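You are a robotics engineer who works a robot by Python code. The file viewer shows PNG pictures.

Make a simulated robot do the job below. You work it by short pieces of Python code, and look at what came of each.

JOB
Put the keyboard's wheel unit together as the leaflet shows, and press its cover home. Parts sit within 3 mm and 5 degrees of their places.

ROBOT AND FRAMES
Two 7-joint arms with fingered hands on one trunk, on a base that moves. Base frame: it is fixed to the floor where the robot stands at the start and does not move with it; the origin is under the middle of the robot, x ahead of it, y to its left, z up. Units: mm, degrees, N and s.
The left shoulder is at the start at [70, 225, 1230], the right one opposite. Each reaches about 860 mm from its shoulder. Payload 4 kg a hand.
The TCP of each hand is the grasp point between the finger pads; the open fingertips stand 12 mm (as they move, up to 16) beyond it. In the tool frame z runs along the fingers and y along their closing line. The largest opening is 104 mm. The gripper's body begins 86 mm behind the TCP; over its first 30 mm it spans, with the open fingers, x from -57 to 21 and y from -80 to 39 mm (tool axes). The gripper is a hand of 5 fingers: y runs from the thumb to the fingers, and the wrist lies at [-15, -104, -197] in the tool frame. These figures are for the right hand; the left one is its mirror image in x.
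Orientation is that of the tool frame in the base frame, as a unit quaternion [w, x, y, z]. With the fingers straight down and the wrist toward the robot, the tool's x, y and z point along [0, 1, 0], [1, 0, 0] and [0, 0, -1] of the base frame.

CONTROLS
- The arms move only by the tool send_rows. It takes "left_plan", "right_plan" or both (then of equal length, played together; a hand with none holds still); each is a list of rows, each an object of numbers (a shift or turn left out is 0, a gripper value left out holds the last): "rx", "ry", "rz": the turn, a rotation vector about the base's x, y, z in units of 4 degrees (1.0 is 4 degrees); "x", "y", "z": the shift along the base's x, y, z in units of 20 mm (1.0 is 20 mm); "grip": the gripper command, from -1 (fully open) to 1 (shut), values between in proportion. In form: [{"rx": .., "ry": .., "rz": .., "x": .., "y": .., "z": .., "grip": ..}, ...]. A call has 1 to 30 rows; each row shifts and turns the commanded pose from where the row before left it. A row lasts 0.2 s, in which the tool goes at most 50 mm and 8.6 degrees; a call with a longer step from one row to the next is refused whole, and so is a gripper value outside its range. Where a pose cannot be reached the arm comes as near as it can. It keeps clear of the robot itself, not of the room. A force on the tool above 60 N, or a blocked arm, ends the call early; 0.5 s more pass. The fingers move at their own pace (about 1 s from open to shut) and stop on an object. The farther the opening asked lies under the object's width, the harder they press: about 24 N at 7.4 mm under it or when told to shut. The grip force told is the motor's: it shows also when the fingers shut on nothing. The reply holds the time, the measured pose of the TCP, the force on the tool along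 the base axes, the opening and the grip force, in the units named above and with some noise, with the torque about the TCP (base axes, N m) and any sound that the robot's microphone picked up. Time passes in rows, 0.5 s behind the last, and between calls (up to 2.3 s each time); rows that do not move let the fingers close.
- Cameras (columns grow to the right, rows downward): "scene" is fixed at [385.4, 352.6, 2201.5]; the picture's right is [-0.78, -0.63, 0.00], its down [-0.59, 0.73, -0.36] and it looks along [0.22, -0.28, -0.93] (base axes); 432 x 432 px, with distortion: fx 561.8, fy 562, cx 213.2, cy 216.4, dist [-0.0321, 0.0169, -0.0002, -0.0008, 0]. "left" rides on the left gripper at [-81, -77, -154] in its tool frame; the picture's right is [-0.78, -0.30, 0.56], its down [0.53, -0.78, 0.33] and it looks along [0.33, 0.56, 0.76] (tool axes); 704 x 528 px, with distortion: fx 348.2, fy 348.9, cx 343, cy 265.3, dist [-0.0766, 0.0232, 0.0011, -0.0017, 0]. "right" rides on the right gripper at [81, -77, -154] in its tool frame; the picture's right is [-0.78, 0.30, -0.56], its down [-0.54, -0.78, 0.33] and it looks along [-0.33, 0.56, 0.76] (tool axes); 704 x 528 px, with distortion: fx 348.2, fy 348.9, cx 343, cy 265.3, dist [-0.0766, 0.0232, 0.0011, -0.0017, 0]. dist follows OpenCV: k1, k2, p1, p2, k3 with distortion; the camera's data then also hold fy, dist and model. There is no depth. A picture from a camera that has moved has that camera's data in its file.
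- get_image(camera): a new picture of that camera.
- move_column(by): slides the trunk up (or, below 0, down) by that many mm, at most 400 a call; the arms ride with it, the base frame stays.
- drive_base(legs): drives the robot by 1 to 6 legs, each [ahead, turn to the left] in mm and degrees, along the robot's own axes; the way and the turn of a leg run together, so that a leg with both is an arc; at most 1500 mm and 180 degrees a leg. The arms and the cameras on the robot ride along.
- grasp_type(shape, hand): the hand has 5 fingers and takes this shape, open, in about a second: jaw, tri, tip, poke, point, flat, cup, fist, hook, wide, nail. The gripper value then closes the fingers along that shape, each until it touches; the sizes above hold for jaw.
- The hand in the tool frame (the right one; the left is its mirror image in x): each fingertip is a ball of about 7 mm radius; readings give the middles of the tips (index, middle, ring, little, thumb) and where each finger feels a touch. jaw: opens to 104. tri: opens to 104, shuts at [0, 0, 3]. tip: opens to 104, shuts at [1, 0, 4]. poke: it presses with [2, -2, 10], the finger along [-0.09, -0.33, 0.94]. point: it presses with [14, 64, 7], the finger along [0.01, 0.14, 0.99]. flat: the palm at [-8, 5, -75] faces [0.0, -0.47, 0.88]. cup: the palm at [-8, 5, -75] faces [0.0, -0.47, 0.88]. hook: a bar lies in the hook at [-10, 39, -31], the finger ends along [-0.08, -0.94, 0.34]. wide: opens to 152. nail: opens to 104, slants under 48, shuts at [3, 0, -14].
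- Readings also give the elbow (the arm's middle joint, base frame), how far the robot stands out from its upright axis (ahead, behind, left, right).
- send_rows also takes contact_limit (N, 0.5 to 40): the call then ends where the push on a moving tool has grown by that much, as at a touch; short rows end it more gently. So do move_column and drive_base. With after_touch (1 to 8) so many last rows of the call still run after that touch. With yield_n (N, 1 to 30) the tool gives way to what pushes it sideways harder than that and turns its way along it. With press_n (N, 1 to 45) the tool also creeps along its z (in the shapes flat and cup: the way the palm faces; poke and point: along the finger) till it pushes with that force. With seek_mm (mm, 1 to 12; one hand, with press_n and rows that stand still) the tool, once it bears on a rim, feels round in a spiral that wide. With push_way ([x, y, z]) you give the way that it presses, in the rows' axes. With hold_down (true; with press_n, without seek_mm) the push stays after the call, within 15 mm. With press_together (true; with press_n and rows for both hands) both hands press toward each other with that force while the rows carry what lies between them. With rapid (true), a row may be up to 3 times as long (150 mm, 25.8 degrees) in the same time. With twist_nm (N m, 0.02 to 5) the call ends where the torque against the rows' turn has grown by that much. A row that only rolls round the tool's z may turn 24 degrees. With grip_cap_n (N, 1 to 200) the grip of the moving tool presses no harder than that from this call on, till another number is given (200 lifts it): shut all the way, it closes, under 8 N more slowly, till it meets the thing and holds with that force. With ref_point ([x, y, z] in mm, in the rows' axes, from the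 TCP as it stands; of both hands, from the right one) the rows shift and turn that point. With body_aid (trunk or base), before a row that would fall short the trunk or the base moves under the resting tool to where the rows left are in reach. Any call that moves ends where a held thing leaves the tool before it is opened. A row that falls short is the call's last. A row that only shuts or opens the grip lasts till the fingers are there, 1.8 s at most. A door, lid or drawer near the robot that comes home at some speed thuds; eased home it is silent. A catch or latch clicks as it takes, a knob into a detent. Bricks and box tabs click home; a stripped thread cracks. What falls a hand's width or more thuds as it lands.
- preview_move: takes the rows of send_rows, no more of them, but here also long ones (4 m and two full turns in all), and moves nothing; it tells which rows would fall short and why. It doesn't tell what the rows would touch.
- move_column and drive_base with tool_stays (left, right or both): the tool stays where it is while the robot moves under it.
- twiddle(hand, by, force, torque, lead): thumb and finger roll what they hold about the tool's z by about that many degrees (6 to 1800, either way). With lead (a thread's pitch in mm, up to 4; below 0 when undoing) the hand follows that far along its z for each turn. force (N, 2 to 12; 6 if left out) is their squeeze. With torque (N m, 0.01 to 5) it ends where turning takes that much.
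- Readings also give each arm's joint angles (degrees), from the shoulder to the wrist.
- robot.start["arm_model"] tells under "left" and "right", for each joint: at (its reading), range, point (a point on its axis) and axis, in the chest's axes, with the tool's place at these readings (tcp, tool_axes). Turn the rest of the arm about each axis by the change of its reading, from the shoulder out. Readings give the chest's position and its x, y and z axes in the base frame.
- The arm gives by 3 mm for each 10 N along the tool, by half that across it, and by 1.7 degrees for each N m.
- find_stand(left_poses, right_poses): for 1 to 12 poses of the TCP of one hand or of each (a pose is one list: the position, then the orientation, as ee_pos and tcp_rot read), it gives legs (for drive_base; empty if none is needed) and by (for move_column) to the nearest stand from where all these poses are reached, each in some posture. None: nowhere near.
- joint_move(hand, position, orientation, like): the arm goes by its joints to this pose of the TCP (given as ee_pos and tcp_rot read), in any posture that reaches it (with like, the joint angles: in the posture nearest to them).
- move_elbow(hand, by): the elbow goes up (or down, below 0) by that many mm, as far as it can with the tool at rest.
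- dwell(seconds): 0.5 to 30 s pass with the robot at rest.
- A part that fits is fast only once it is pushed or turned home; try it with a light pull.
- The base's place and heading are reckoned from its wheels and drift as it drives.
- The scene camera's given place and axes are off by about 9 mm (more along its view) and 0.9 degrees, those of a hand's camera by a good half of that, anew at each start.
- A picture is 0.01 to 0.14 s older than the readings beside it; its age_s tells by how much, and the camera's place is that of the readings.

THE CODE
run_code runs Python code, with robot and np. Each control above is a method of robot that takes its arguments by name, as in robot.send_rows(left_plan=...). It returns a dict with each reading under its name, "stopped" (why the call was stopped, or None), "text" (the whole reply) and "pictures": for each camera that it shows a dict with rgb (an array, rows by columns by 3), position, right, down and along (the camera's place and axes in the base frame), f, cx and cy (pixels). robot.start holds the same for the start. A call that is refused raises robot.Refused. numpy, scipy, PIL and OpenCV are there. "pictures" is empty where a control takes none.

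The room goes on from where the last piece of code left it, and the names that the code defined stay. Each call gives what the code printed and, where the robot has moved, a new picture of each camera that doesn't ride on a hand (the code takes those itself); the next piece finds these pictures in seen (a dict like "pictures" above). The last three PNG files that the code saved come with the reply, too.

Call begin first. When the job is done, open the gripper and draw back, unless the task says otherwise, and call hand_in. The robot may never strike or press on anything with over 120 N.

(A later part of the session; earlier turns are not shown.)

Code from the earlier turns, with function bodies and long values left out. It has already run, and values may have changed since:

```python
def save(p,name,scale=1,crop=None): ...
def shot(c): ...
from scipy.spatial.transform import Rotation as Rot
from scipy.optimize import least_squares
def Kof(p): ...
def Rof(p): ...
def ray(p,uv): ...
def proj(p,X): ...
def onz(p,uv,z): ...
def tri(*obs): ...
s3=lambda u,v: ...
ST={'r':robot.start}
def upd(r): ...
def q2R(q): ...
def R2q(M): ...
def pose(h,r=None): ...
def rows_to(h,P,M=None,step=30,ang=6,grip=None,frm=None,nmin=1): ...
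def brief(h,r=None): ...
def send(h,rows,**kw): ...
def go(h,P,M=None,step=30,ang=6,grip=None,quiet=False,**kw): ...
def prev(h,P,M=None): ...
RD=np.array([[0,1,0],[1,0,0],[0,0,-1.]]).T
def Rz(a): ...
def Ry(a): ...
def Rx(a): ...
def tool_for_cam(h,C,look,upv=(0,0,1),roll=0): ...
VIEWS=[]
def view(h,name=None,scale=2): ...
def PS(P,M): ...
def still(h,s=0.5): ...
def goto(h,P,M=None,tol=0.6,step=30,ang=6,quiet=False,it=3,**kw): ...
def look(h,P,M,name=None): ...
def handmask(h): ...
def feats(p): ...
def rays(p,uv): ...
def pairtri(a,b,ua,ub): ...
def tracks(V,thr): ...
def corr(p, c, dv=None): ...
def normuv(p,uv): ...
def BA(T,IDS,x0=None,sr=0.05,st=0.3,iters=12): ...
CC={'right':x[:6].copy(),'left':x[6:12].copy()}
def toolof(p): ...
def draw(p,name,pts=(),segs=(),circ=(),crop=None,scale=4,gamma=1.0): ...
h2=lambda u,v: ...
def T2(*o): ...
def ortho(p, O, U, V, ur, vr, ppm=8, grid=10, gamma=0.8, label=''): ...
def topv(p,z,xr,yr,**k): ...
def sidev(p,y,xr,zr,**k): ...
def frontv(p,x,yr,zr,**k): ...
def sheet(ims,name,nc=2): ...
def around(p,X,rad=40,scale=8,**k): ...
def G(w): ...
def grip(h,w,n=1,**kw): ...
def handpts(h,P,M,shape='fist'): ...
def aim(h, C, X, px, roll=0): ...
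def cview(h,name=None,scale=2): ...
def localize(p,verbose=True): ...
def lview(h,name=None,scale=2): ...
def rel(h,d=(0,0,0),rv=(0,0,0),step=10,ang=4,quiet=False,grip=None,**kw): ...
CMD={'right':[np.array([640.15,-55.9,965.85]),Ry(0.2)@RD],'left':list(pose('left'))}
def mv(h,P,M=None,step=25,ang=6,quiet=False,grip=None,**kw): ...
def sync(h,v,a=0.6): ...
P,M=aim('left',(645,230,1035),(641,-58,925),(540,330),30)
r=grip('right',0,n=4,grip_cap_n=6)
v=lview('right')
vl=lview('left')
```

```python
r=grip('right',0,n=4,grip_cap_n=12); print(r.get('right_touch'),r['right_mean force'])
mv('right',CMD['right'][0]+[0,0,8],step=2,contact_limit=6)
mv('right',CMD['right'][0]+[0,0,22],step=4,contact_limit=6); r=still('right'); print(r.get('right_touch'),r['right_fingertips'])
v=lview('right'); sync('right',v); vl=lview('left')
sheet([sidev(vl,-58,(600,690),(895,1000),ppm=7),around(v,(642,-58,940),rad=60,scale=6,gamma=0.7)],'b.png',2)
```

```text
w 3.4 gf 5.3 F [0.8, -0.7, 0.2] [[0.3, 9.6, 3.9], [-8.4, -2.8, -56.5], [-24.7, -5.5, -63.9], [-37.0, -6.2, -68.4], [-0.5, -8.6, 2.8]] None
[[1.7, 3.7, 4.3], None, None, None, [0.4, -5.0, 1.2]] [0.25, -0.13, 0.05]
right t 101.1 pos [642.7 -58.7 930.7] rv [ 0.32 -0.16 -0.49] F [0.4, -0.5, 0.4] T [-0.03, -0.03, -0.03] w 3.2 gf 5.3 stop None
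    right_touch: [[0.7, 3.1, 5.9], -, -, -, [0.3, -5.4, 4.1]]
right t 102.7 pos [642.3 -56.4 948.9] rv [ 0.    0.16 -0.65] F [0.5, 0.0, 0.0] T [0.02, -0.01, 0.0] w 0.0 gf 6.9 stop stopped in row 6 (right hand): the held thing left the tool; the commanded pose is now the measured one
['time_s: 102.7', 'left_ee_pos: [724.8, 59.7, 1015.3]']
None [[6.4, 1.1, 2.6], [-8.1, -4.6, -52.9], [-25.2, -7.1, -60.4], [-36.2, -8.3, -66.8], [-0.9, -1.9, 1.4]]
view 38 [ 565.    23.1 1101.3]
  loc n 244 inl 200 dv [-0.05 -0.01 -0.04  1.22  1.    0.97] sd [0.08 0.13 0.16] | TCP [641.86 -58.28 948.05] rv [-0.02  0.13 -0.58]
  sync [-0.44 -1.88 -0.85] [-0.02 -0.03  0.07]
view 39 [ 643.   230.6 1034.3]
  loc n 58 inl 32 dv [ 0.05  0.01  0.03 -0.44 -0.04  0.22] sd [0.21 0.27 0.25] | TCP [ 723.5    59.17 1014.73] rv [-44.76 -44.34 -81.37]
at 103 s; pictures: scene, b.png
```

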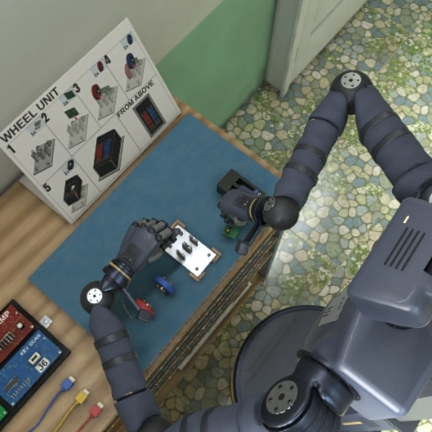

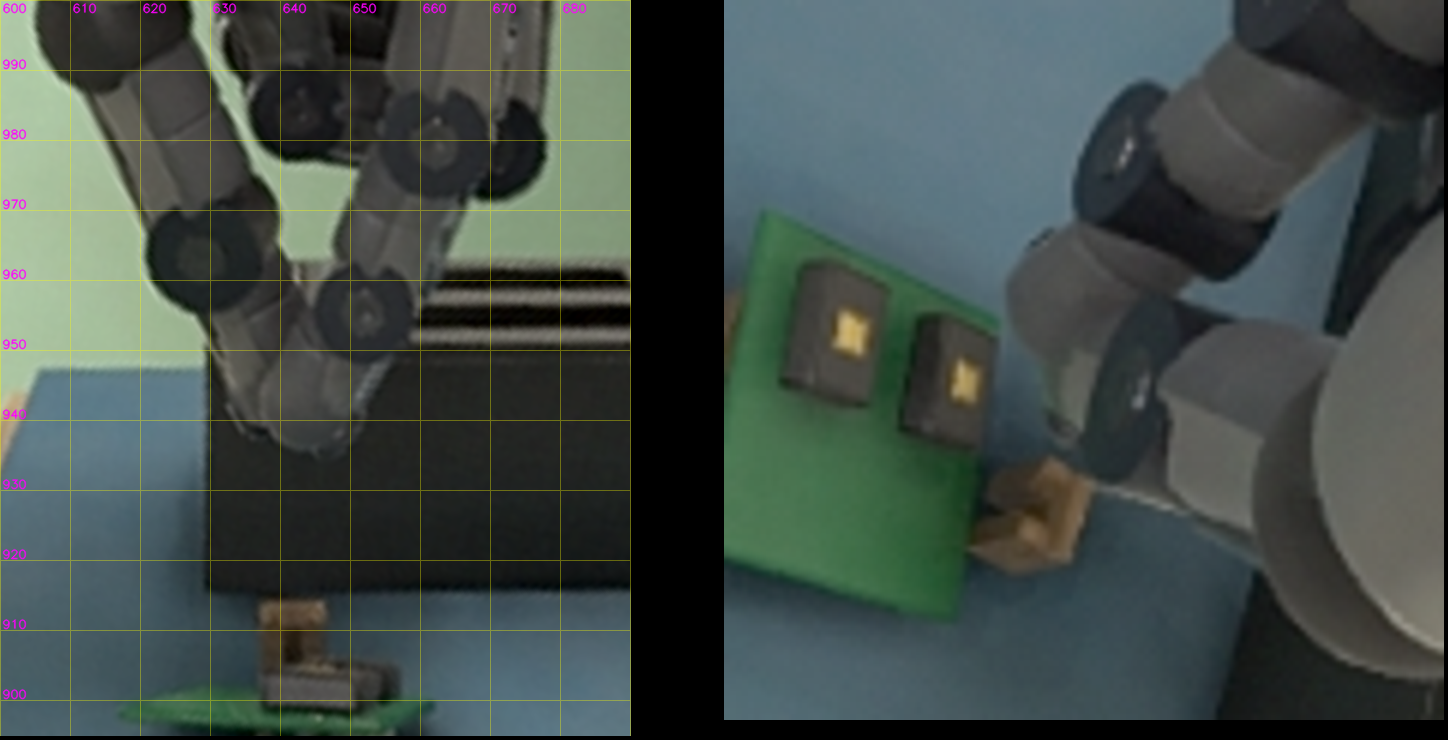

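```python
print(ST['r']['text'][-600:])
mv('right',[642,-58,975],RD,step=10,grip=G(60))
still('right'); v1=lview('right','a.png'); vl=lview('left')
mv('right',[700,-120,975],RD); still('right'); v2=lview('right')
sheet([around(v1,(642,-58,900),rad=55,scale=6,gamma=0.7),around(v2,(642,-58,900),rad=55,scale=6,gamma=0.7),around(vl,(642,-58,900),rad=55,scale=6,gamma=0.7),topv(v2,899,(605,685),(-100,-10),ppm=7)],'b.png',2)
```

```text
ean force: [0.08, 0.06, 0.44]
right_wrist_torque: [-0.01, 0.0, -0.02]
right_width: 0.0
right_grip_force: 11.9
right_shape: tip
right_fingertips: [[6.4, 1.1, 2.6], [-8.1, -4.6, -52.9], [-25.2, -7.1, -60.4], [-36.2, -8.3, -66.8], [-0.9, -1.9, 1.4]]
right_joint angles: [81.4, 31.4, -98.6, 131.6, 39.9, -93.4, 102.6]
right_elbow: [579.2, -377.2, 1174.2]
trunk travel left (down, up): [-718.0, 222.0]
robot x, y, heading: [217.2, -2.1, 0.5]
stands out: [566.0, 270.0, 499.0, 446.0]
chest position: [221.6, -0.6, 1222.0]
chest axes: [[1.0, 0.0049, -0.0002], [-0.0049, 1.0, -0.0001], [0.0002, 0.0001, 1.0]]
right t 104.3 pos [640.8 -61.3 973.7] rv [ 0.08  0.08 -0.16] F [0.0, 1.3, -0.1] T [-0.02, -0.01, -0.02] w 59.3 gf 0.0 stop None
  OFF by 3.7443290453698075
view 40 [ 564.6   22.1 1128.4]
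  loc n 241 inl 216 dv [-0.06  0.05 -0.11  0.12 -1.02 -0.15] sd [0.09 0.13 0.27] | TCP [640.98 -60.62 973.98] rv [-0.01  0.17 -0.09]
view 41 [ 643.   230.6 1034.4]
  loc n 57 inl 34 dv [ 0.05  0.05  0.03 -0.05 -0.2   0.33] sd [0.26 0.27 0.27] | TCP [ 723.86   59.01 1014.88] rv [-44.78 -44.32 -81.37]
right t 106.2 pos [ 699.2 -120.1  973.4] rv [ 0.08  0.24 -0.16] F [0.3, 0.0, -0.2] T [0.0, -0.02, 0.01] w 59.6 gf 0.0 stop None
view 42 [ 622.7  -38.1 1125.5]
  loc n 249 inl 226 dv [-0.04  0.1   0.06  0.03 -0.54  0.87] sd [0.08 0.12 0.13] | TCP [ 699.12 -120.34  972.16] rv [-0.03  0.13 -0.05]
at 107 s; pictures: scene, a.png, b.png
```

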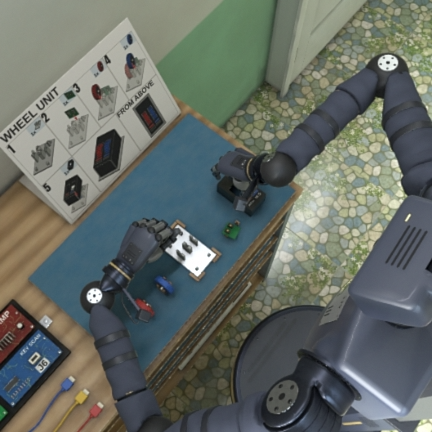

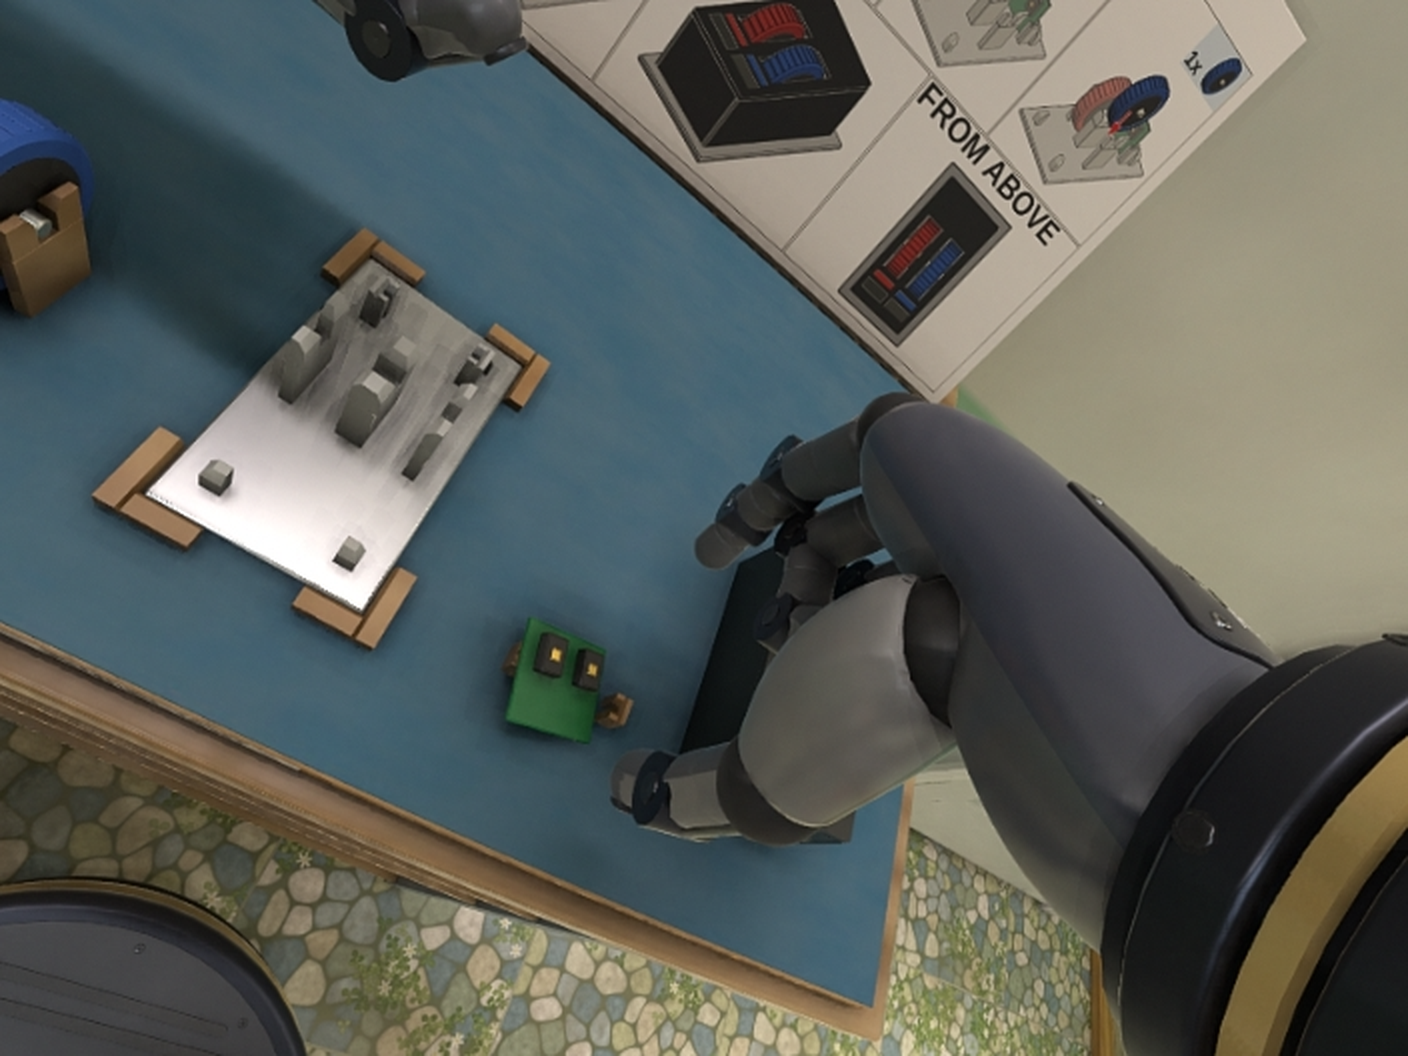

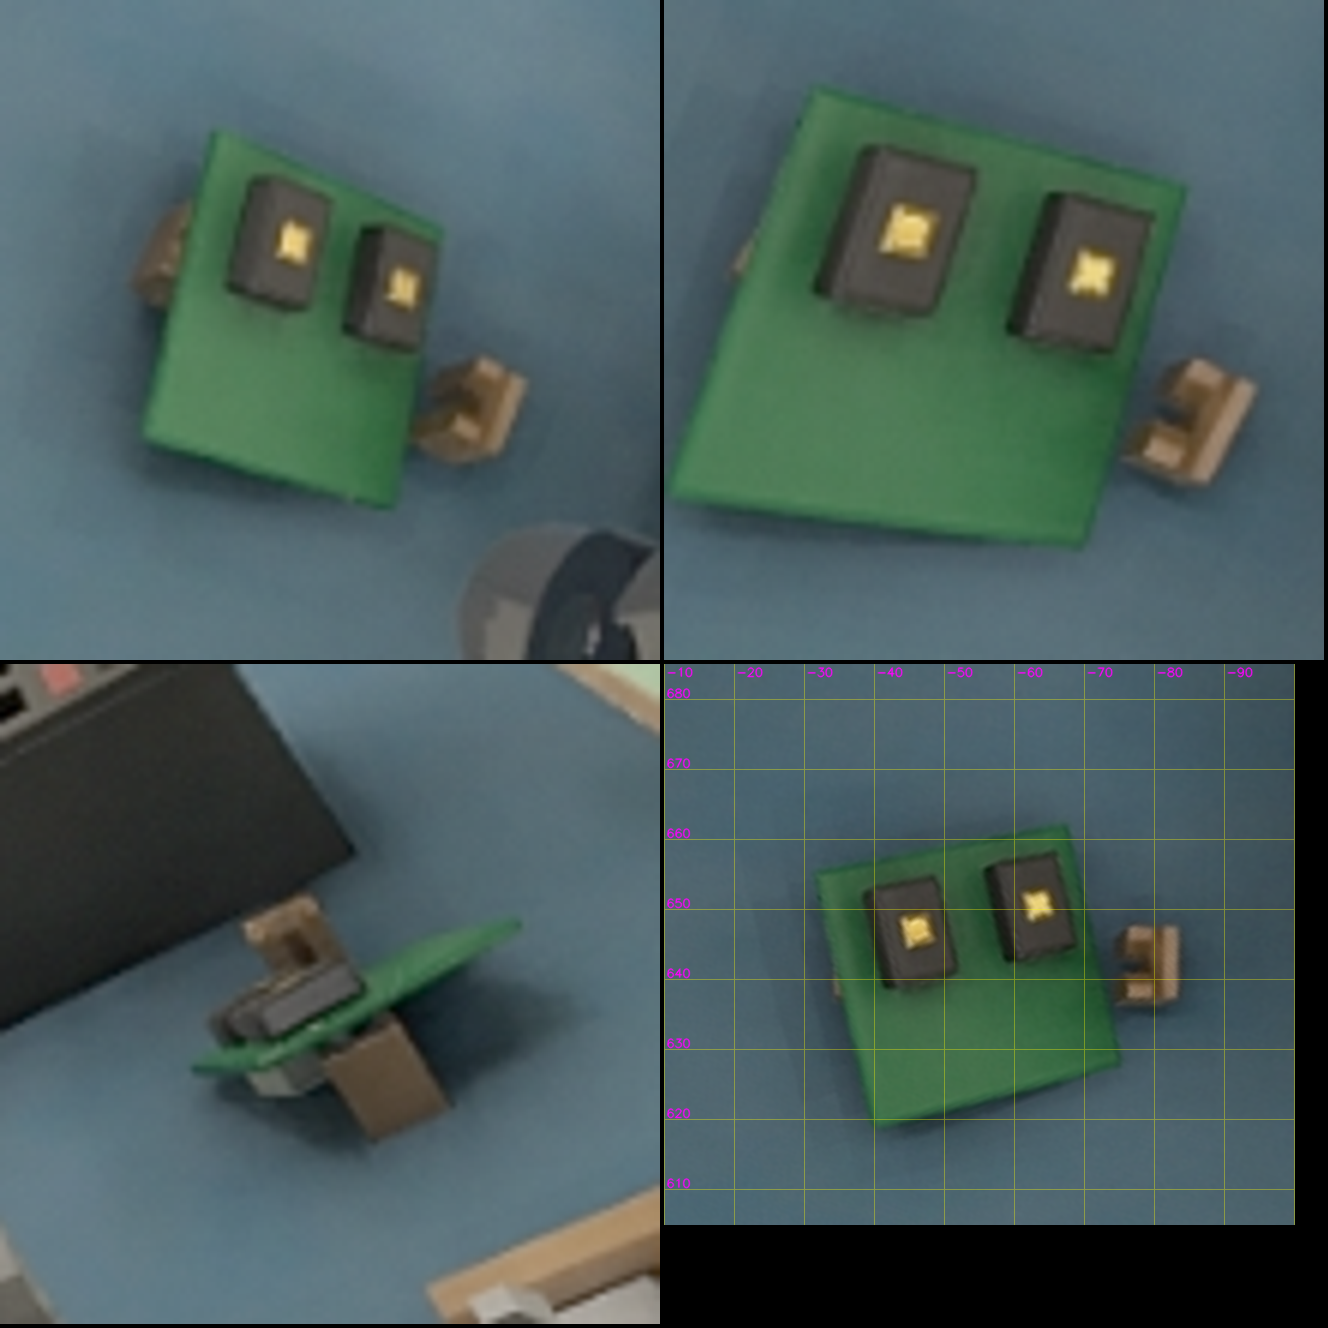

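```python
sync('right',v2,1.0)
mv('right',[642,-58,985],RD)
ims=[]
for sh,ws in (('nail',(52,38,10)),('tri',(38,10)),('jaw',(10,))):
    r=upd(robot.grasp_type(shape=sh,hand='right')); print(sh)
    for w in ws:
        grip('right',w,n=2,grip_cap_n=200); q=corr(view('left'),CC['left'],vl['dv'])
        ims.append(sidev(q,-58,(595,690),(965,1055),ppm=5,label='%s %d'%(sh,w),gamma=0.6))
sheet(ims,'a.png',3)
```

```text
sync [-0.88 -0.34 -2.84] [-0.03  0.13 -0.05]
right t 108.0 pos [641.4 -58.9 986.3] rv [ 0.08  0.08 -0.16] F [0.1, 0.4, -0.1] T [-0.01, -0.01, 0.03] w 59.6 gf 0.1 stop None
nail
w 35.7 gf 2.5 F [-0.5, -0.8, -0.7] [[2.3, 23.1, -8.6], [-9.2, -3.2, -50.0], [-25.1, -6.8, -59.5], [-36.0, -7.3, -64.6], [0.9, -23.9, -12.6]] None
view 43 [ 643.   230.5 1034.4]
w 39.7 gf 0.1 F [0.7, 0.1, -0.3] [[2.3, 25.7, -14.4], [-8.6, -2.3, -46.8], [-24.7, -7.0, -55.9], [-35.6, -7.7, -62.7], [1.0, -27.2, -15.4]] None
view 44 [ 643.   230.6 1034.4]
w 10.8 gf 0.2 F [1.0, -0.9, 0.5] [[3.4, 13.1, -13.9], [-9.9, -3.9, -46.7], [-24.7, -7.3, -55.2], [-36.3, -7.5, -61.6], [3.2, -13.1, -14.6]] None
view 45 [ 643.   230.6 1034.4]
tri
w 35.9 gf 0.1 F [-0.5, -0.1, 0.4] [[9.4, 26.2, 4.2], [-8.6, 24.7, 5.0], [-24.7, -7.3, -55.2], [-36.7, -7.1, -62.3], [-0.5, -26.0, 3.3]] None
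view 46 [ 643.   230.6 1034.4]
w 7.7 gf 0.0 F [0.7, 0.0, 0.4] [[9.7, 10.9, 3.4], [-8.2, 12.6, 3.9], [-24.7, -7.3, -55.2], [-36.7, -7.1, -62.3], [0.3, -13.4, 2.9]] None
view 47 [ 643.   230.6 1034.4]
jaw
w 9.9 gf 0.1 F [-0.4, -1.0, 0.3] [[5.6, 12.0, 3.8], [-11.1, 12.3, 4.1], [-28.3, 13.3, -0.8], [-43.1, 13.7, -12.0], [0.6, -13.2, 2.7]] None
view 48 [ 643.   230.6 1034.4]
at 121 s; pictures: scene, a.png
```

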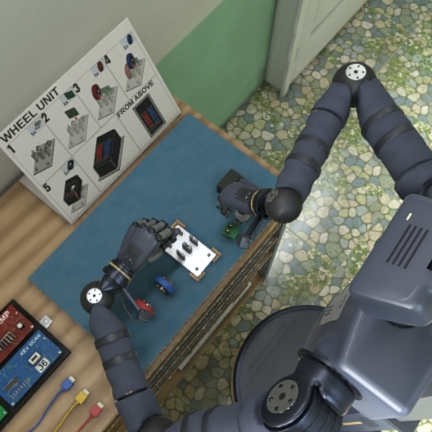

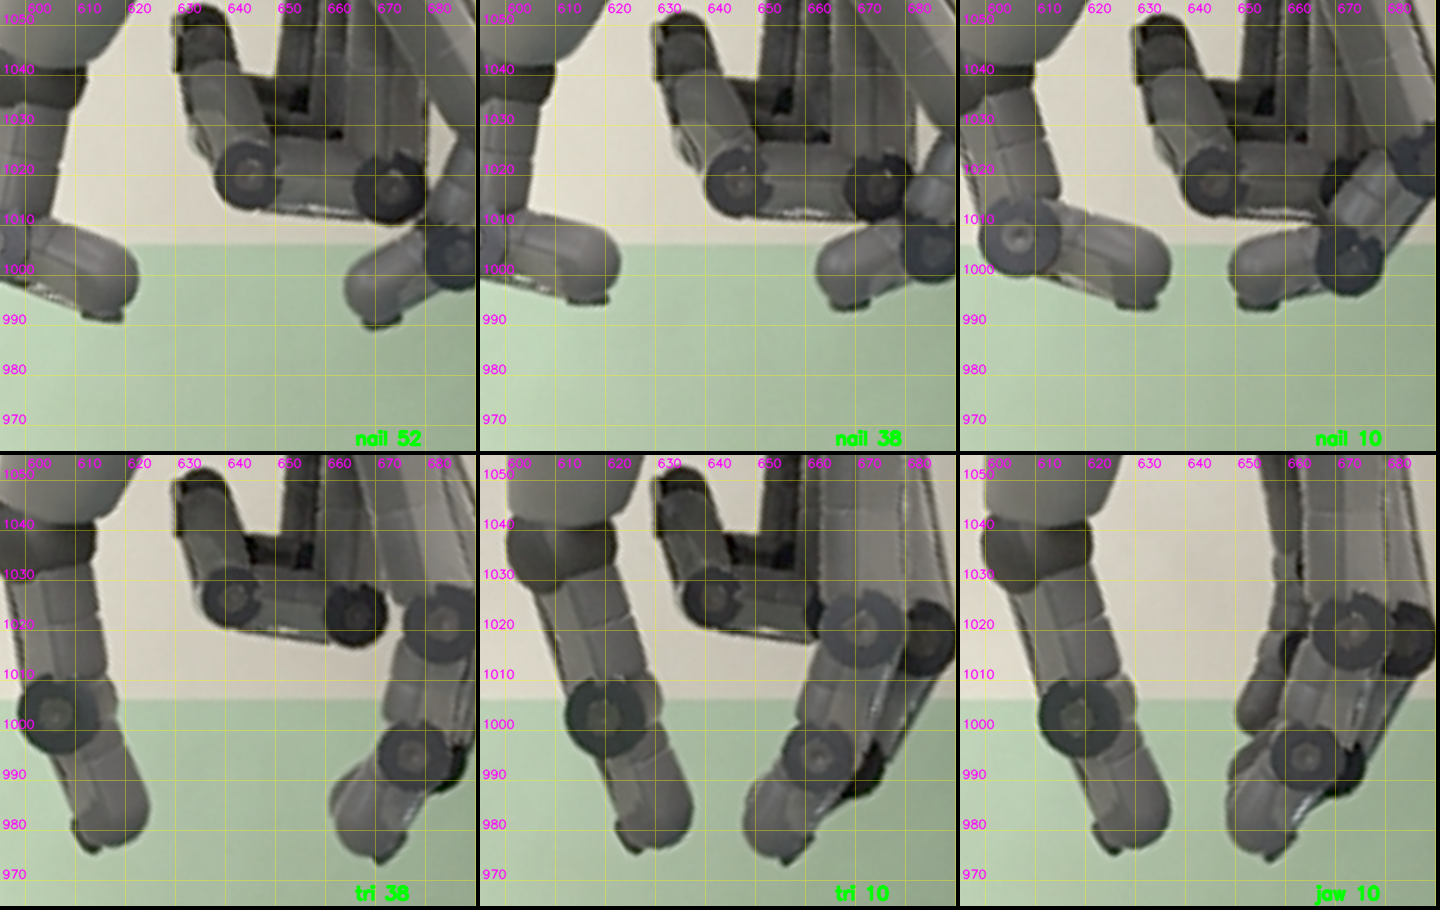

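```python
P,M=aim('left',(690,330,1040),(693,51,935),(540,330),30); print(P,handpts('left',P,M).min(0))
mv('left',P,M)
r=upd(robot.grasp_type(shape='tip',hand='right')); grip('right',36)
mv('right',[693.2,51.3,975],RD); still('right'); v=lview('right'); sync('right',v)
mv('right',[693.2,51.3,925],RD,step=8,contact_limit=4); still('right'); v=lview('right'); sync('right',v)
vl=lview('left')
sheet([sidev(vl,51,(650,740),(895,990),ppm=7),around(v,(693,51,925),rad=60,scale=6,gamma=0.7)],'b.png',2)
```

```text
[ 773.45  159.77 1020.65] [689.45 147.25 982.99]
left t 122.3 pos [ 773.4  163.2 1020.6] rv [-44.39 -44.95 -80.15] F [-0.4, -0.3, 0.1] T [-0.01, -0.03, -0.01] w 95.9 gf 0.1 stop None
  OFF by 3.427132647839133
w 34.2 gf 0.1 F [-0.1, 0.2, 0.4] [[0.4, 23.5, 3.9], [-8.5, -3.6, -46.4], [-25.0, -6.3, -55.4], [-36.1, -8.4, -62.1], [0.2, -26.1, 2.3]] None
right t 126.8 pos [693.2  50.  976.8] rv [ 0.16 -0.16  0.  ] F [0.4, 1.0, 0.3] T [-0.04, -0.01, 0.02] w 34.9 gf 0.0 stop None
view 49 [ 616.5  132.3 1130.8]
  loc n 453 inl 402 dv [ 0.01  0.08 -0.03  0.72  0.37  0.33] sd [0.1  0.12 0.13] | TCP [694.25  51.4  977.02] rv [ 0.13 -0.1  -0.05]
  sync [1.05 0.1  2.02] [ 0.13 -0.1  -0.05]
right t 129.8 pos [692.2  50.6 926.2] rv [ 0.16 -0.16  0.  ] F [0.6, 0.5, 0.1] T [-0.02, 0.02, 0.02] w 34.9 gf 0.2 stop None
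view 50 [ 616.3  133.3 1081.3]
  loc n 394 inl 335 dv [ 0.02  0.04  0.1  -0.69 -0.79 -0.03] sd [0.11 0.13 0.11] | TCP [692.58  51.14 927.17] rv [ 0.11 -0.09 -0.08]
  sync [-0.62 -0.16  2.17] [ 0.11 -0.09 -0.08]
view 51 [ 688.   332.1 1039. ]
  loc n 98 inl 72 dv [ 0.02  0.02 -0.08 -0.48 -0.51  0.86] sd [0.36 0.24 0.28] | TCP [ 772.51  162.1  1020.83] rv [-44.34 -44.92 -80.05]
at 130 s; pictures: scene, b.png
```

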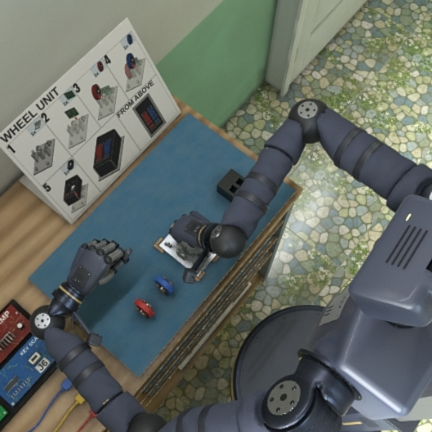

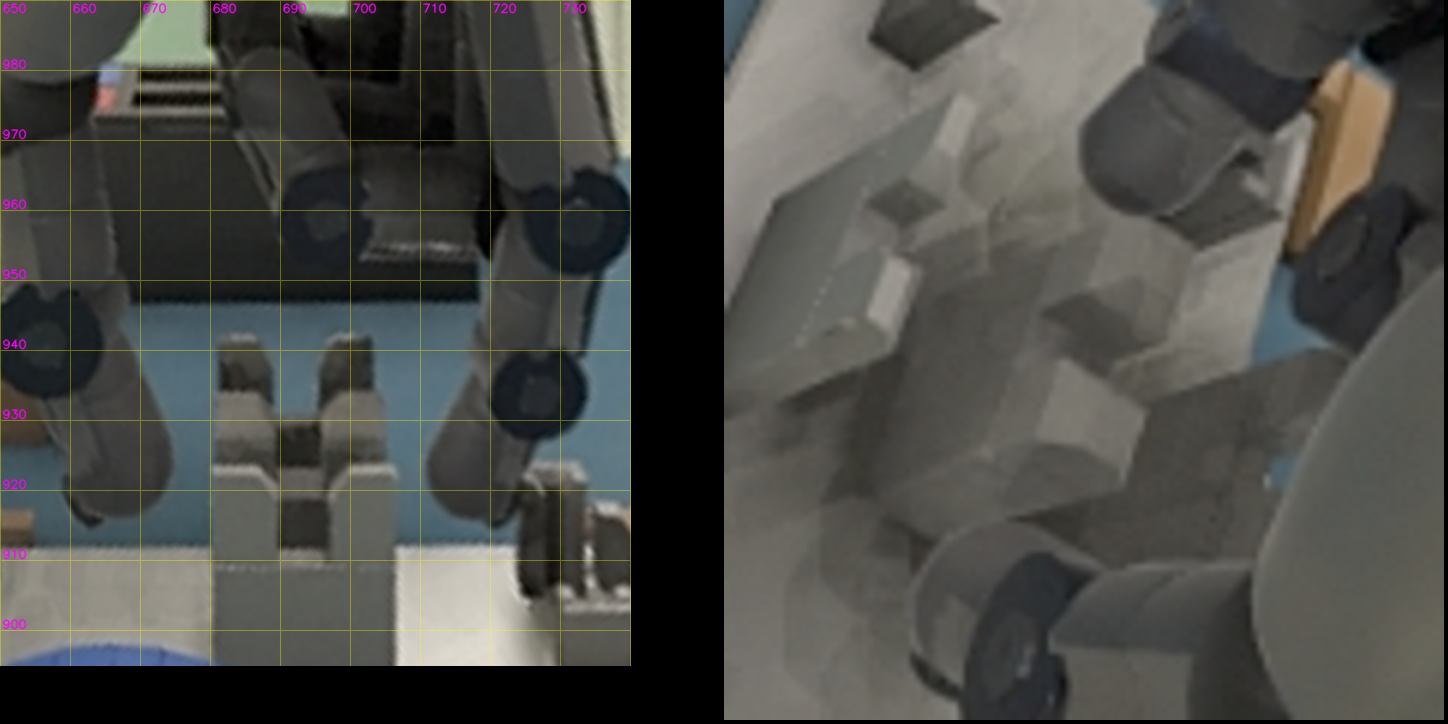

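```python
def feel(h,s=1.0,tag=''):
    r=upd(robot.dwell(seconds=s)); ft=r[h+'_fingertips']; t=r.get(h+'_touch')
    print(tag,'p',r[h+'_ee_pos'],'F',r.get(h+'_mean force'),'w',r[h+'_width'],'gf',r[h+'_grip_force'],'tips',ft[0],ft[1] if r[h+'_shape']!='tip' else '',ft[4],'touch',[x for x in (t or []) if x], r['stopped'] or ''); return r
mv('right',CMD['right'][0]+[0.6,0,0],quiet=True)
feel('right',tag='open')
grip('right',0,n=4,grip_cap_n=6); feel('right',tag='cap6'); feel('right',tag='cap6')
grip('right',0,n=4,grip_cap_n=12); feel('right',tag='cap12');feel('right',tag='cap12')
for k in range(5):
    mv('right',CMD['right'][0]+[0,0,-1],quiet=True); r=feel('right',tag='down %d'%(k+1))
    if r['right_mean force'][2]>8: break
feel('right',3)
```

```text
open p [694.0, 51.7, 927.7] F [-0.1, 0.02, 0.07] w 34.9 gf 0.1 tips [0.4, 23.5, 3.9]  [0.2, -26.1, 2.3] touch [] 
w 20.0 gf 5.8 F [1.2, -0.7, -0.4] [[0.9, 14.7, 4.0], [-9.0, -3.4, -59.1], [-24.9, -4.8, -64.3], [-37.1, -6.6, -69.7], [0.6, -18.9, 2.5]] None
cap6 p [693.6, 51.4, 927.6] F [1.4, -0.41, -0.13] w 20.0 gf 6.3 tips [0.9, 14.7, 4.0]  [0.6, -18.9, 2.5] touch [[1.1, 11.1, 4.5], [1.5, -13.2, 2.0]] 
cap6 p [693.6, 51.4, 927.6] F [1.28, -0.6, -0.01] w 20.0 gf 6.2 tips [0.9, 14.7, 4.0]  [0.6, -18.9, 2.5] touch [[0.9, 10.9, 4.5], [0.8, -13.8, 3.3]] 
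w 16.1 gf 11.9 F [2.9, -1.1, 0.7] [[1.1, 14.3, 5.4], [-8.6, -2.0, -58.7], [-24.9, -4.8, -64.3], [-37.2, -4.9, -71.2], [0.9, -18.6, 3.1]] None
cap12 p [693.8, 52.1, 927.0] F [1.07, -0.61, 0.13] w 16.1 gf 12.5 tips [1.1, 14.3, 5.4]  [0.9, -18.6, 3.1] touch [[0.7, 11.3, 4.2], [0.8, -13.2, 3.0]] 
cap12 p [693.8, 52.1, 927.0] F [0.96, -0.23, 0.0] w 16.1 gf 12.4 tips [1.1, 14.3, 5.4]  [0.9, -18.6, 3.1] touch [[0.9, 11.9, 5.1], [0.6, -12.8, 2.6]] 
down 1 p [693.7, 51.9, 926.5] F [1.68, 0.44, 2.08] w 16.1 gf 12.2 tips [1.1, 14.3, 5.4]  [0.9, -18.6, 3.1] touch [[1.2, 11.2, 5.0], [1.1, -12.8, 3.0]] 
down 2 p [693.3, 52.8, 926.1] F [1.36, 0.22, 3.12] w 16.6 gf 12.2 tips [0.2, 14.9, 4.2]  [0.9, -18.6, 3.1] touch [[1.4, 12.3, 4.4], [0.7, -13.3, 2.2]] 
right t 142.4 pos [693.4  52.9 926. ] rv [ 0.24 -0.24  0.  ] F [1.5, 0.2, 3.8] T [0.02, 0.01, 0.01] w 16.7 gf 11.9 stop None
    right_touch: [[0.0, 11.1, 4.1], -, -, -, [-0.4, -12.5, 3.5]]
  OFF by 3.184332497668015
down 3 p [693.4, 53.0, 925.9] F [0.31, -0.15, 4.0] w 16.7 gf 12.4 tips [0.2, 14.9, 4.2]  [0.4, -18.6, 3.4] touch [[0.2, 11.1, 3.4], [0.3, -13.4, 2.6]] 
right t 143.7 pos [693.4  53.  925.6] rv [ 0.24 -0.24  0.  ] F [0.3, -1.0, 6.4] T [0.01, -0.02, -0.01] w 16.7 gf 11.6 stop None
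    right_touch: [[-0.3, 10.7, 4.1], -, -, -, [0.1, -12.9, 3.7]]
  OFF by 3.752899351227279
down 4 p [693.4, 53.0, 925.7] F [0.27, -0.74, 6.09] w 16.7 gf 11.5 tips [0.2, 14.9, 4.2]  [-0.3, -18.1, 2.7] touch [[-0.8, 11.7, 3.9], [-0.2, -13.3, 3.0]] 
right t 145.1 pos [694.   51.2 927. ] rv [ 0.08 -0.24  0.  ] F [0.3, 1.3, 6.9] T [0.01, 0.02, 0.04] w 16.8 gf 12.0 stop None
    right_touch: [[-0.4, 10.8, 3.6], -, -, -, [-0.1, -13.0, 3.4]]
  OFF by 5.724976747864447
down 5 p [694.0, 51.1, 927.0] F [0.94, 1.25, 7.45] w 16.8 gf 12.1 tips [0.2, 14.9, 4.2]  [0.1, -18.6, 2.6] touch [[0.3, 11.7, 3.8], [0.7, -13.0, 3.3]] 
 p [694.0, 51.1, 927.0] F [0.59, 1.21, 7.44] w 16.8 gf 11.9 tips [0.2, 14.9, 4.2]  [0.1, -18.6, 2.6] touch [[0.0, 10.7, 3.9], [0.1, -12.5, 2.7]]
at 149 s; pictures: scene
```

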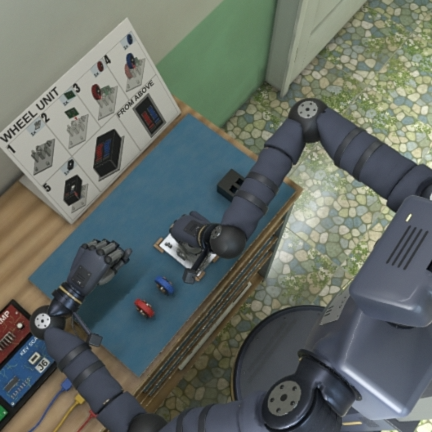

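```python
mv('right',CMD['right'][0]+[0,0,5],quiet=True); feel('right')
grip('right',36,n=2,grip_cap_n=200)
mv('right',[693.2,51.3,980],RD,step=12,contact_limit=5)
mv('right',[690,-40,975],Rz(60)@RD); still('right'); v3=lview('right'); sync('right',v3)
mv('right',[660,-110,975],Rz(15)@RD); still('right'); v4=lview('right'); sync('right',v4)
v41=localize(VIEWS[41])
PV=[v1,v2,v3,v4,v41]
crops=[]
ims=[]
for q in PV:
    u=np.round(proj(q,(641,-54,900))[0]).astype(int); crops.append((u[0]-55,u[1]-55)); ims.append(draw(q,None,crop=(u[0]-55,u[1]-55,u[0]+55,u[1]+55),scale=4,gamma=0.7))
sheet(ims,'a.png',3); print(crops)
```

```text
p [693.6, 50.7, 927.1] F [0.5, 2.41, 0.06] w 16.5 gf 12.1 tips [0.7, 15.2, 3.9]  [1.2, -19.2, 3.5] touch [[0.4, 12.1, 4.2], [1.0, -12.9, 3.5]] 
w 37.0 gf 0.0 F [0.7, 0.3, -0.5] [[-0.2, 24.6, 4.1], [-8.9, -3.1, -47.6], [-25.0, -6.9, -56.0], [-36.0, -7.6, -62.2], [0.4, -25.5, 2.7]] None
right t 155.1 pos [695.2  50.6 980.3] rv [ 0.08 -0.08 -0.16] F [-0.2, 0.7, 0.0] T [0.04, -0.02, -0.02] w 37.0 gf 0.0 stop None
right t 157.5 pos [691.6 -40.5 974.8] rv [ 0.   -0.34 60.2 ] F [0.7, -0.8, -0.4] T [-0.02, 0.04, -0.01] w 37.0 gf 0.1 stop None
view 52 [ 582.5  -66.5 1129. ]
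  loc n 269 inl 242 dv [ 0.03  0.1   0.11 -0.34  0.13  0.22] sd [0.06 0.1  0.13] | TCP [691.83 -39.98 975.71] rv [ 0.02 -0.31 60.1 ]
  sync [1.83 0.02 0.71] [ 0.16 -0.25  0.1 ]
right t 160.1 pos [ 659.9 -111.4  977.1] rv [ 0.33  0.   14.95] F [0.4, 0.5, 0.2] T [-0.01, 0.05, -0.01] w 37.0 gf 0.1 stop None
view 53 [ 565.4  -52.9 1130.2]
  loc n 367 inl 333 dv [ 0.06  0.17  0.05 -0.67  0.79  0.34] sd [0.06 0.11 0.14] | TCP [ 659.7  -110.38  976.03] rv [ 0.26  0.08 14.97]
  sync [-0.3  -0.38  1.03] [ 0.25  0.12 -0.03]
  loc n 57 inl 34 dv [ 0.05  0.05  0.03 -0.05 -0.2   0.33] sd [0.26 0.27 0.27] | TCP [ 723.86   59.01 1014.88] rv [-44.78 -44.32 -81.37]
[(np.int64(224), np.int64(286)), (np.int64(101), np.int64(328)), (np.int64(160), np.int64(317)), (np.int64(156), np.int64(255)), (np.int64(498), np.int64(303))]
at 161 s; pictures: scene, a.png
```

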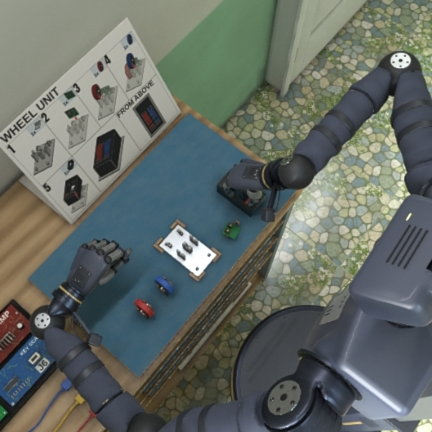

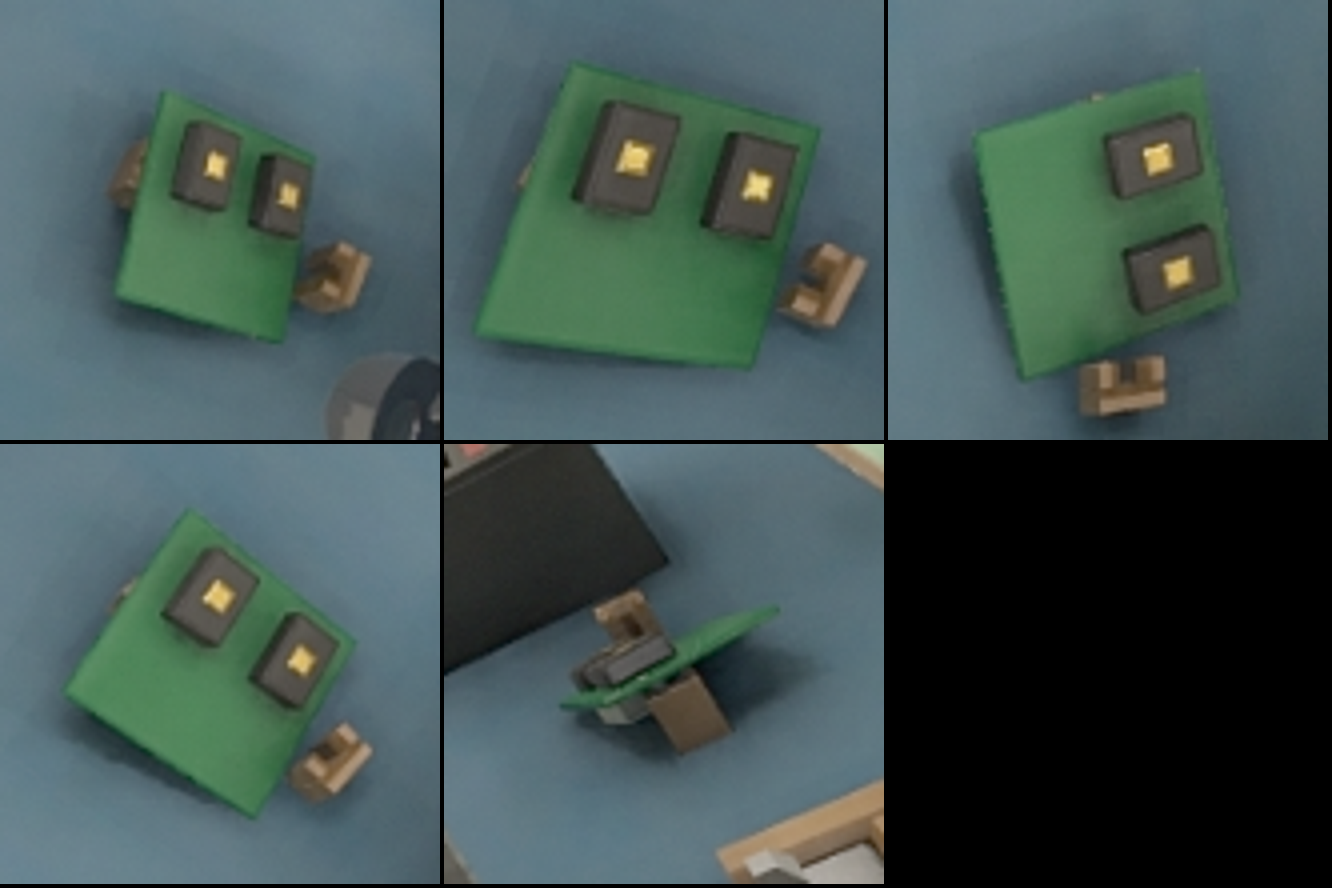

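```python
def pk(k,u,w,crops=None,sc=4,W=444,nc=3):
    crops=crops or CROPS
    return ((u-(k%nc)*W+.5)/sc-.5+crops[k][0],(w-(k//nc)*W+.5)/sc-.5+crops[k][1])
CROPS=crops
def TP(*o):
    X,e=tri(*[(PV[k],pk(k,u,w)) for k,u,w in o]); print(X,e); return X
TL=TP((0,164,92),(1,573,62),(2,1199,69),(3,189,508))
TR=TP((0,316,157),(1,821,128),(2,1240,299),(3,356,642),(4,559,705))
BL=TP((0,117,293),(1,474,331),(2,974,133),(3,65,690),(4,779,607))
BR=TP((0,283,341),(1,753,367),(2,1022,378),(3,256,817))
g1=TP((0,216,165),(1,634,159),(2,1157,158),(3,219,597)); g2=TP((0,289,196),(1,758,186),(2,1178,272),(3,301,662))
print(np.linalg.norm(TL-TR),np.linalg.norm(BL-BR),np.linalg.norm(TL-BL),np.linalg.norm(TR-BR))
C=(TL+TR+BL+BR)/4; eu=(TL+TR-BL-BR); eu/=np.linalg.norm(eu); el=(TL+BL-TR-BR); el-=eu*(el@eu); el/=np.linalg.norm(el); en=np.cross(eu,el)
print(C,eu,el,en,[(np.array([eu,el,en])@(g-C)) for g in (g1,g2)])
```

```text
[653.25 -31.69 909.61] [0.38 0.19 0.2  0.16]
[662.96 -68.08 895.45] [0.17 0.07 0.21 0.12 0.15]
[619.03 -39.69 907.2 ] [0.08 0.08 0.14 0.24 0.27]
[628.21 -75.85 894.96] [0.06 0.25 0.35 0.13]
[645.45 -45.49 910.66] [0.09 0.11 0.04 0.16]
[650.03 -62.88 903.58] [0.13 0.02 0.2  0.09]
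40.23834900589447 39.261919640033675 35.22002539437653 35.60595398107576
[640.86 -53.83 901.8 ] [0.97 0.22 0.04] [-0.22  0.92  0.33] [ 0.04 -0.33  0.94] [array([6.68, 9.56, 5.73]), array([ 6.99, -9.75,  5.03])]
at 161 s; pictures: none, as the robot has not moved
```

```python
AM=robot.start['arm_model']
def FK(h,q,r=None):
    r=r or ST['r']; m=AM[h]; Rr=np.eye(3); t=np.zeros(3); pts=[]
    for a,p,ax,qq in zip(m['at'],m['point'],m['axis'],q):
        p=np.array(p); pts.append(Rr@p+t); Q=Rot.from_rotvec(np.array(ax)/np.linalg.norm(ax)*np.radians(qq-a)).as_matrix()
        t=t+Rr@(p-Q@p); Rr=Rr@Q
    A=np.array(r['chest axes']).T; c=np.array(r['chest position'])
    return A@(Rr@np.array(m['tcp'])+t)+c, A@Rr@np.array(m['tool_axes']).T, np.array(pts)@A.T+c
def IK(h,P,M,q0=None):
    q0=np.array(ST['r'][h+'_joint angles'] if q0 is None else q0); rg=np.array(AM[h]['range'])
    def f(q):
        p,m,_=FK(h,q); mid=rg.mean(1); hw=(rg[:,1]-rg[:,0])/2
        return np.r_[p-P,np.degrees(Rot.from_matrix(m@M.T).as_rotvec())*3,(q-q0)*0.003,((q-mid)/hw)**4*0.7]
    s=least_squares(f,np.clip(q0,rg[:,0]+1,rg[:,1]-1),bounds=(rg[:,0],rg[:,1])); return s.x,np.linalg.norm(s.fun[:6]),FK(h,s.x)[2]
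for nm,P,M in (('pick a35',[700,-52,904],Ry(35)@Rz(90)@RD),('pick a45',[700,-52,904],Ry(45)@Rz(90)@RD),('ins b40',[732,51,926],Ry(-40)@Rz(90)@RD),('ins b45',[732,51,926],Ry(-45)@Rz(90)@RD),('place',[685,-52,904],Rx(-19.5)@RD)):
    q,e,pts=IK('right',np.array(P,float),M); print(nm,q,round(e,1),'elbow',pts[3],'wrist',pts[5]); prev('right',P,M)
```

```text
pick a35 [ 62.05  22.37 -70.76  63.4  112.91 -86.26 -43.84] 0.0 elbow [ 571.79 -332.3  1091.91] wrist [ 825.49 -156.42 1056.93]
every row is in reach
right fingertips at the last pose, as now bent (base frame): [[697.0, -27.0, 898.0], [734.0, -56.0, 935.0], [752.0, -59.0, 933.0], [765.0, -60.0, 932.0], [698.0, -78.0, 899.0]]
pick a45 [ 63.11  16.84 -72.35  50.22 118.6  -93.87 -45.33] 0.0 elbow [ 581.99 -301.5  1092.52] wrist [ 850.14 -156.42 1032.82]
every row is in reach
right fingertips at the last pose, as now bent (base frame): [[697.0, -26.0, 898.0], [739.0, -55.0, 928.0], [757.0, -58.0, 923.0], [769.0, -59.0, 920.0], [698.0, -77.0, 899.0]]
ins b40 [ 71.39  27.36 -96.22 111.14  26.99 -45.     2.82] 0.0 elbow [ 578.64 -358.12 1133.98] wrist [ 616.73  -53.43 1086.75]
every row is in reach
right fingertips at the last pose, as now bent (base frame): [[733.0, 76.0, 919.0], [707.0, 47.0, 964.0], [713.0, 44.0, 981.0], [718.0, 43.0, 993.0], [732.0, 25.0, 920.0]]
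ins b45 [ 69.48  27.52 -96.81 112.7   18.05 -46.48   5.49] 0.0 elbow [ 574.78 -359.   1124.47] wrist [ 603.15  -53.44 1076.09]
every row is in reach
right fingertips at the last pose, as now bent (base frame): [[734.0, 76.0, 920.0], [704.0, 47.0, 963.0], [709.0, 44.0, 980.0], [712.0, 43.0, 993.0], [733.0, 25.0, 921.0]]
place [  89.09   13.4  -114.99  112.13   46.52  -93.33  100.66] 0.0 elbow [ 617.59 -282.78 1218.87] wrist [ 580.48   -0.35 1094.88]
every row is in reach
right fingertips at the last pose, as now bent (base frame): [[709.0, -53.0, 897.0], [680.0, -44.0, 949.0], [677.0, -56.0, 962.0], [676.0, -64.0, 972.0], [658.0, -53.0, 899.0]]
at 161 s; pictures: scene
```

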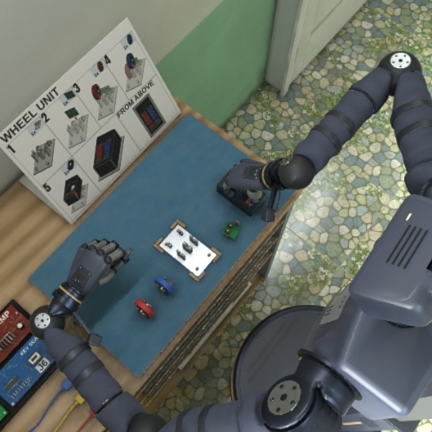

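```python
P,M=aim('left',(600,235,1030),(641,-52,905),(540,330),30); print(P,handpts('left',P,M).min(0))
Mg=Rz(12.8)@Ry(-4)@RD; TIPC=np.array([0.1,-0.8,3.5])
Pg=C+7*el-0.8*en-Mg@TIPC; print(Pg)
grip('right',46)
mv('right',Pg+[0,0,45],Mg)
P,M=aim('left',(625,250,1035),(641,-52,905),(540,330),30); print(P,handpts('left',P,M).min(0))
mv('left',P,M)
still('right'); v=lview('right'); sync('right',v,0.8)
mv('right',Pg+[0,0,4],Mg,step=6,contact_limit=3); feel('right'); v=lview('right'); sync('right',v); vl=lview('left')
def pcb_segs(C,eu,el,en):
    return [[C+a*17.8*eu+b*20*el for a,b in ((1,1),(1,-1),(-1,-1),(-1,1),(1,1))]]
def tipsw(h,v=None):
    P,M=v['tool'] if v else CMD[h]; ft=np.array(ST['r'][h+'_fingertips']); return ft[[0,4]]@M.T+P
tw=tipsw('right',v); print(tw,[(np.array([eu,el,en])@(t-C+0.8*en)) for t in tw])
sheet([around(vl,(640,-50,910),rad=50,scale=7,gamma=0.7,pts=tw,segs=pcb_segs(C,eu,el,en)),around(v,(640,-50,905),rad=58,scale=6,gamma=0.7,pts=tw,segs=pcb_segs(C,eu,el,en))],'b.png',2)
```

```text
[ 704.83   78.24 1002.61] [599.52  60.31 966.81]
[639.83 -47.12 906.93]
w 44.4 gf 0.1 F [0.4, -0.4, 0.2] [[1.1, 30.9, 4.5], [-8.9, -4.0, -46.1], [-25.0, -6.9, -56.0], [-36.0, -7.6, -62.2], [0.0, -30.2, 3.1]] None
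right t 162.9 pos [639.5 -49.7 950. ] rv [ 0.49 -3.9  12.84] F [0.8, -0.1, 1.1] T [0.04, -0.02, 0.04] w 45.0 gf 0.0 stop None
  OFF by 3.236295935134173
[ 715.49   84.51 1007.8 ] [624.48  68.96 971.95]
left t 164.2 pos [ 713.9   88.6 1006.2] rv [-41.13 -43.52 -78.48] F [0.0, 0.1, -0.1] T [-0.03, -0.02, -0.01] w 95.9 gf 0.0 stop None
  OFF by 4.666512590732569
view 54 [ 535.6   10.5 1099.2]
  loc n 394 inl 358 dv [-0.08  0.06  0.12  1.11  0.82  0.41] sd [0.06 0.15 0.13] | TCP [640.05 -48.51 951.18] rv [ 0.49 -3.95 12.93]
  sync [ 0.22 -1.39 -0.75] [0.04 0.03 0.13]
right t 166.7 pos [639.2 -46.6 910.9] rv [ 0.41 -3.82 12.91] F [-0.7, -0.1, -0.6] T [0.03, 0.01, 0.0] w 45.0 gf 0.1 stop None
 p [639.2, -46.7, 911.2] F [-0.11, 0.03, -0.24] w 45.0 gf 0.0 tips [1.1, 30.9, 4.5]  [0.1, -30.4, 2.9] touch [] 
view 55 [ 535.7   13.  1059.1]
  loc n 358 inl 313 dv [-0.04  0.09 -0.05 -0.01  0.33  0.08] sd [0.04 0.14 0.11] | TCP [638.96 -46.55 910.73] rv [ 0.48 -3.93 12.91]
  sync [-0.87  0.57 -0.2 ] [0.03 0.05 0.12]
view 56 [ 622.   253.5 1031.9]
  loc n 41 inl 25 dv [-0.04  0.   -0.07  0.1  -1.15  0.58] sd [0.24 0.37 0.32] | TCP [ 714.41   87.83 1005.57] rv [-41.17 -43.57 -78.49]
[[669.07 -38.52 908.37]
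 [609.57 -53.18 905.74]] [array([31.15,  9.91,  2.92]), array([-30.17,   8.89,   3.15])]
at 168 s; pictures: scene, b.png
```

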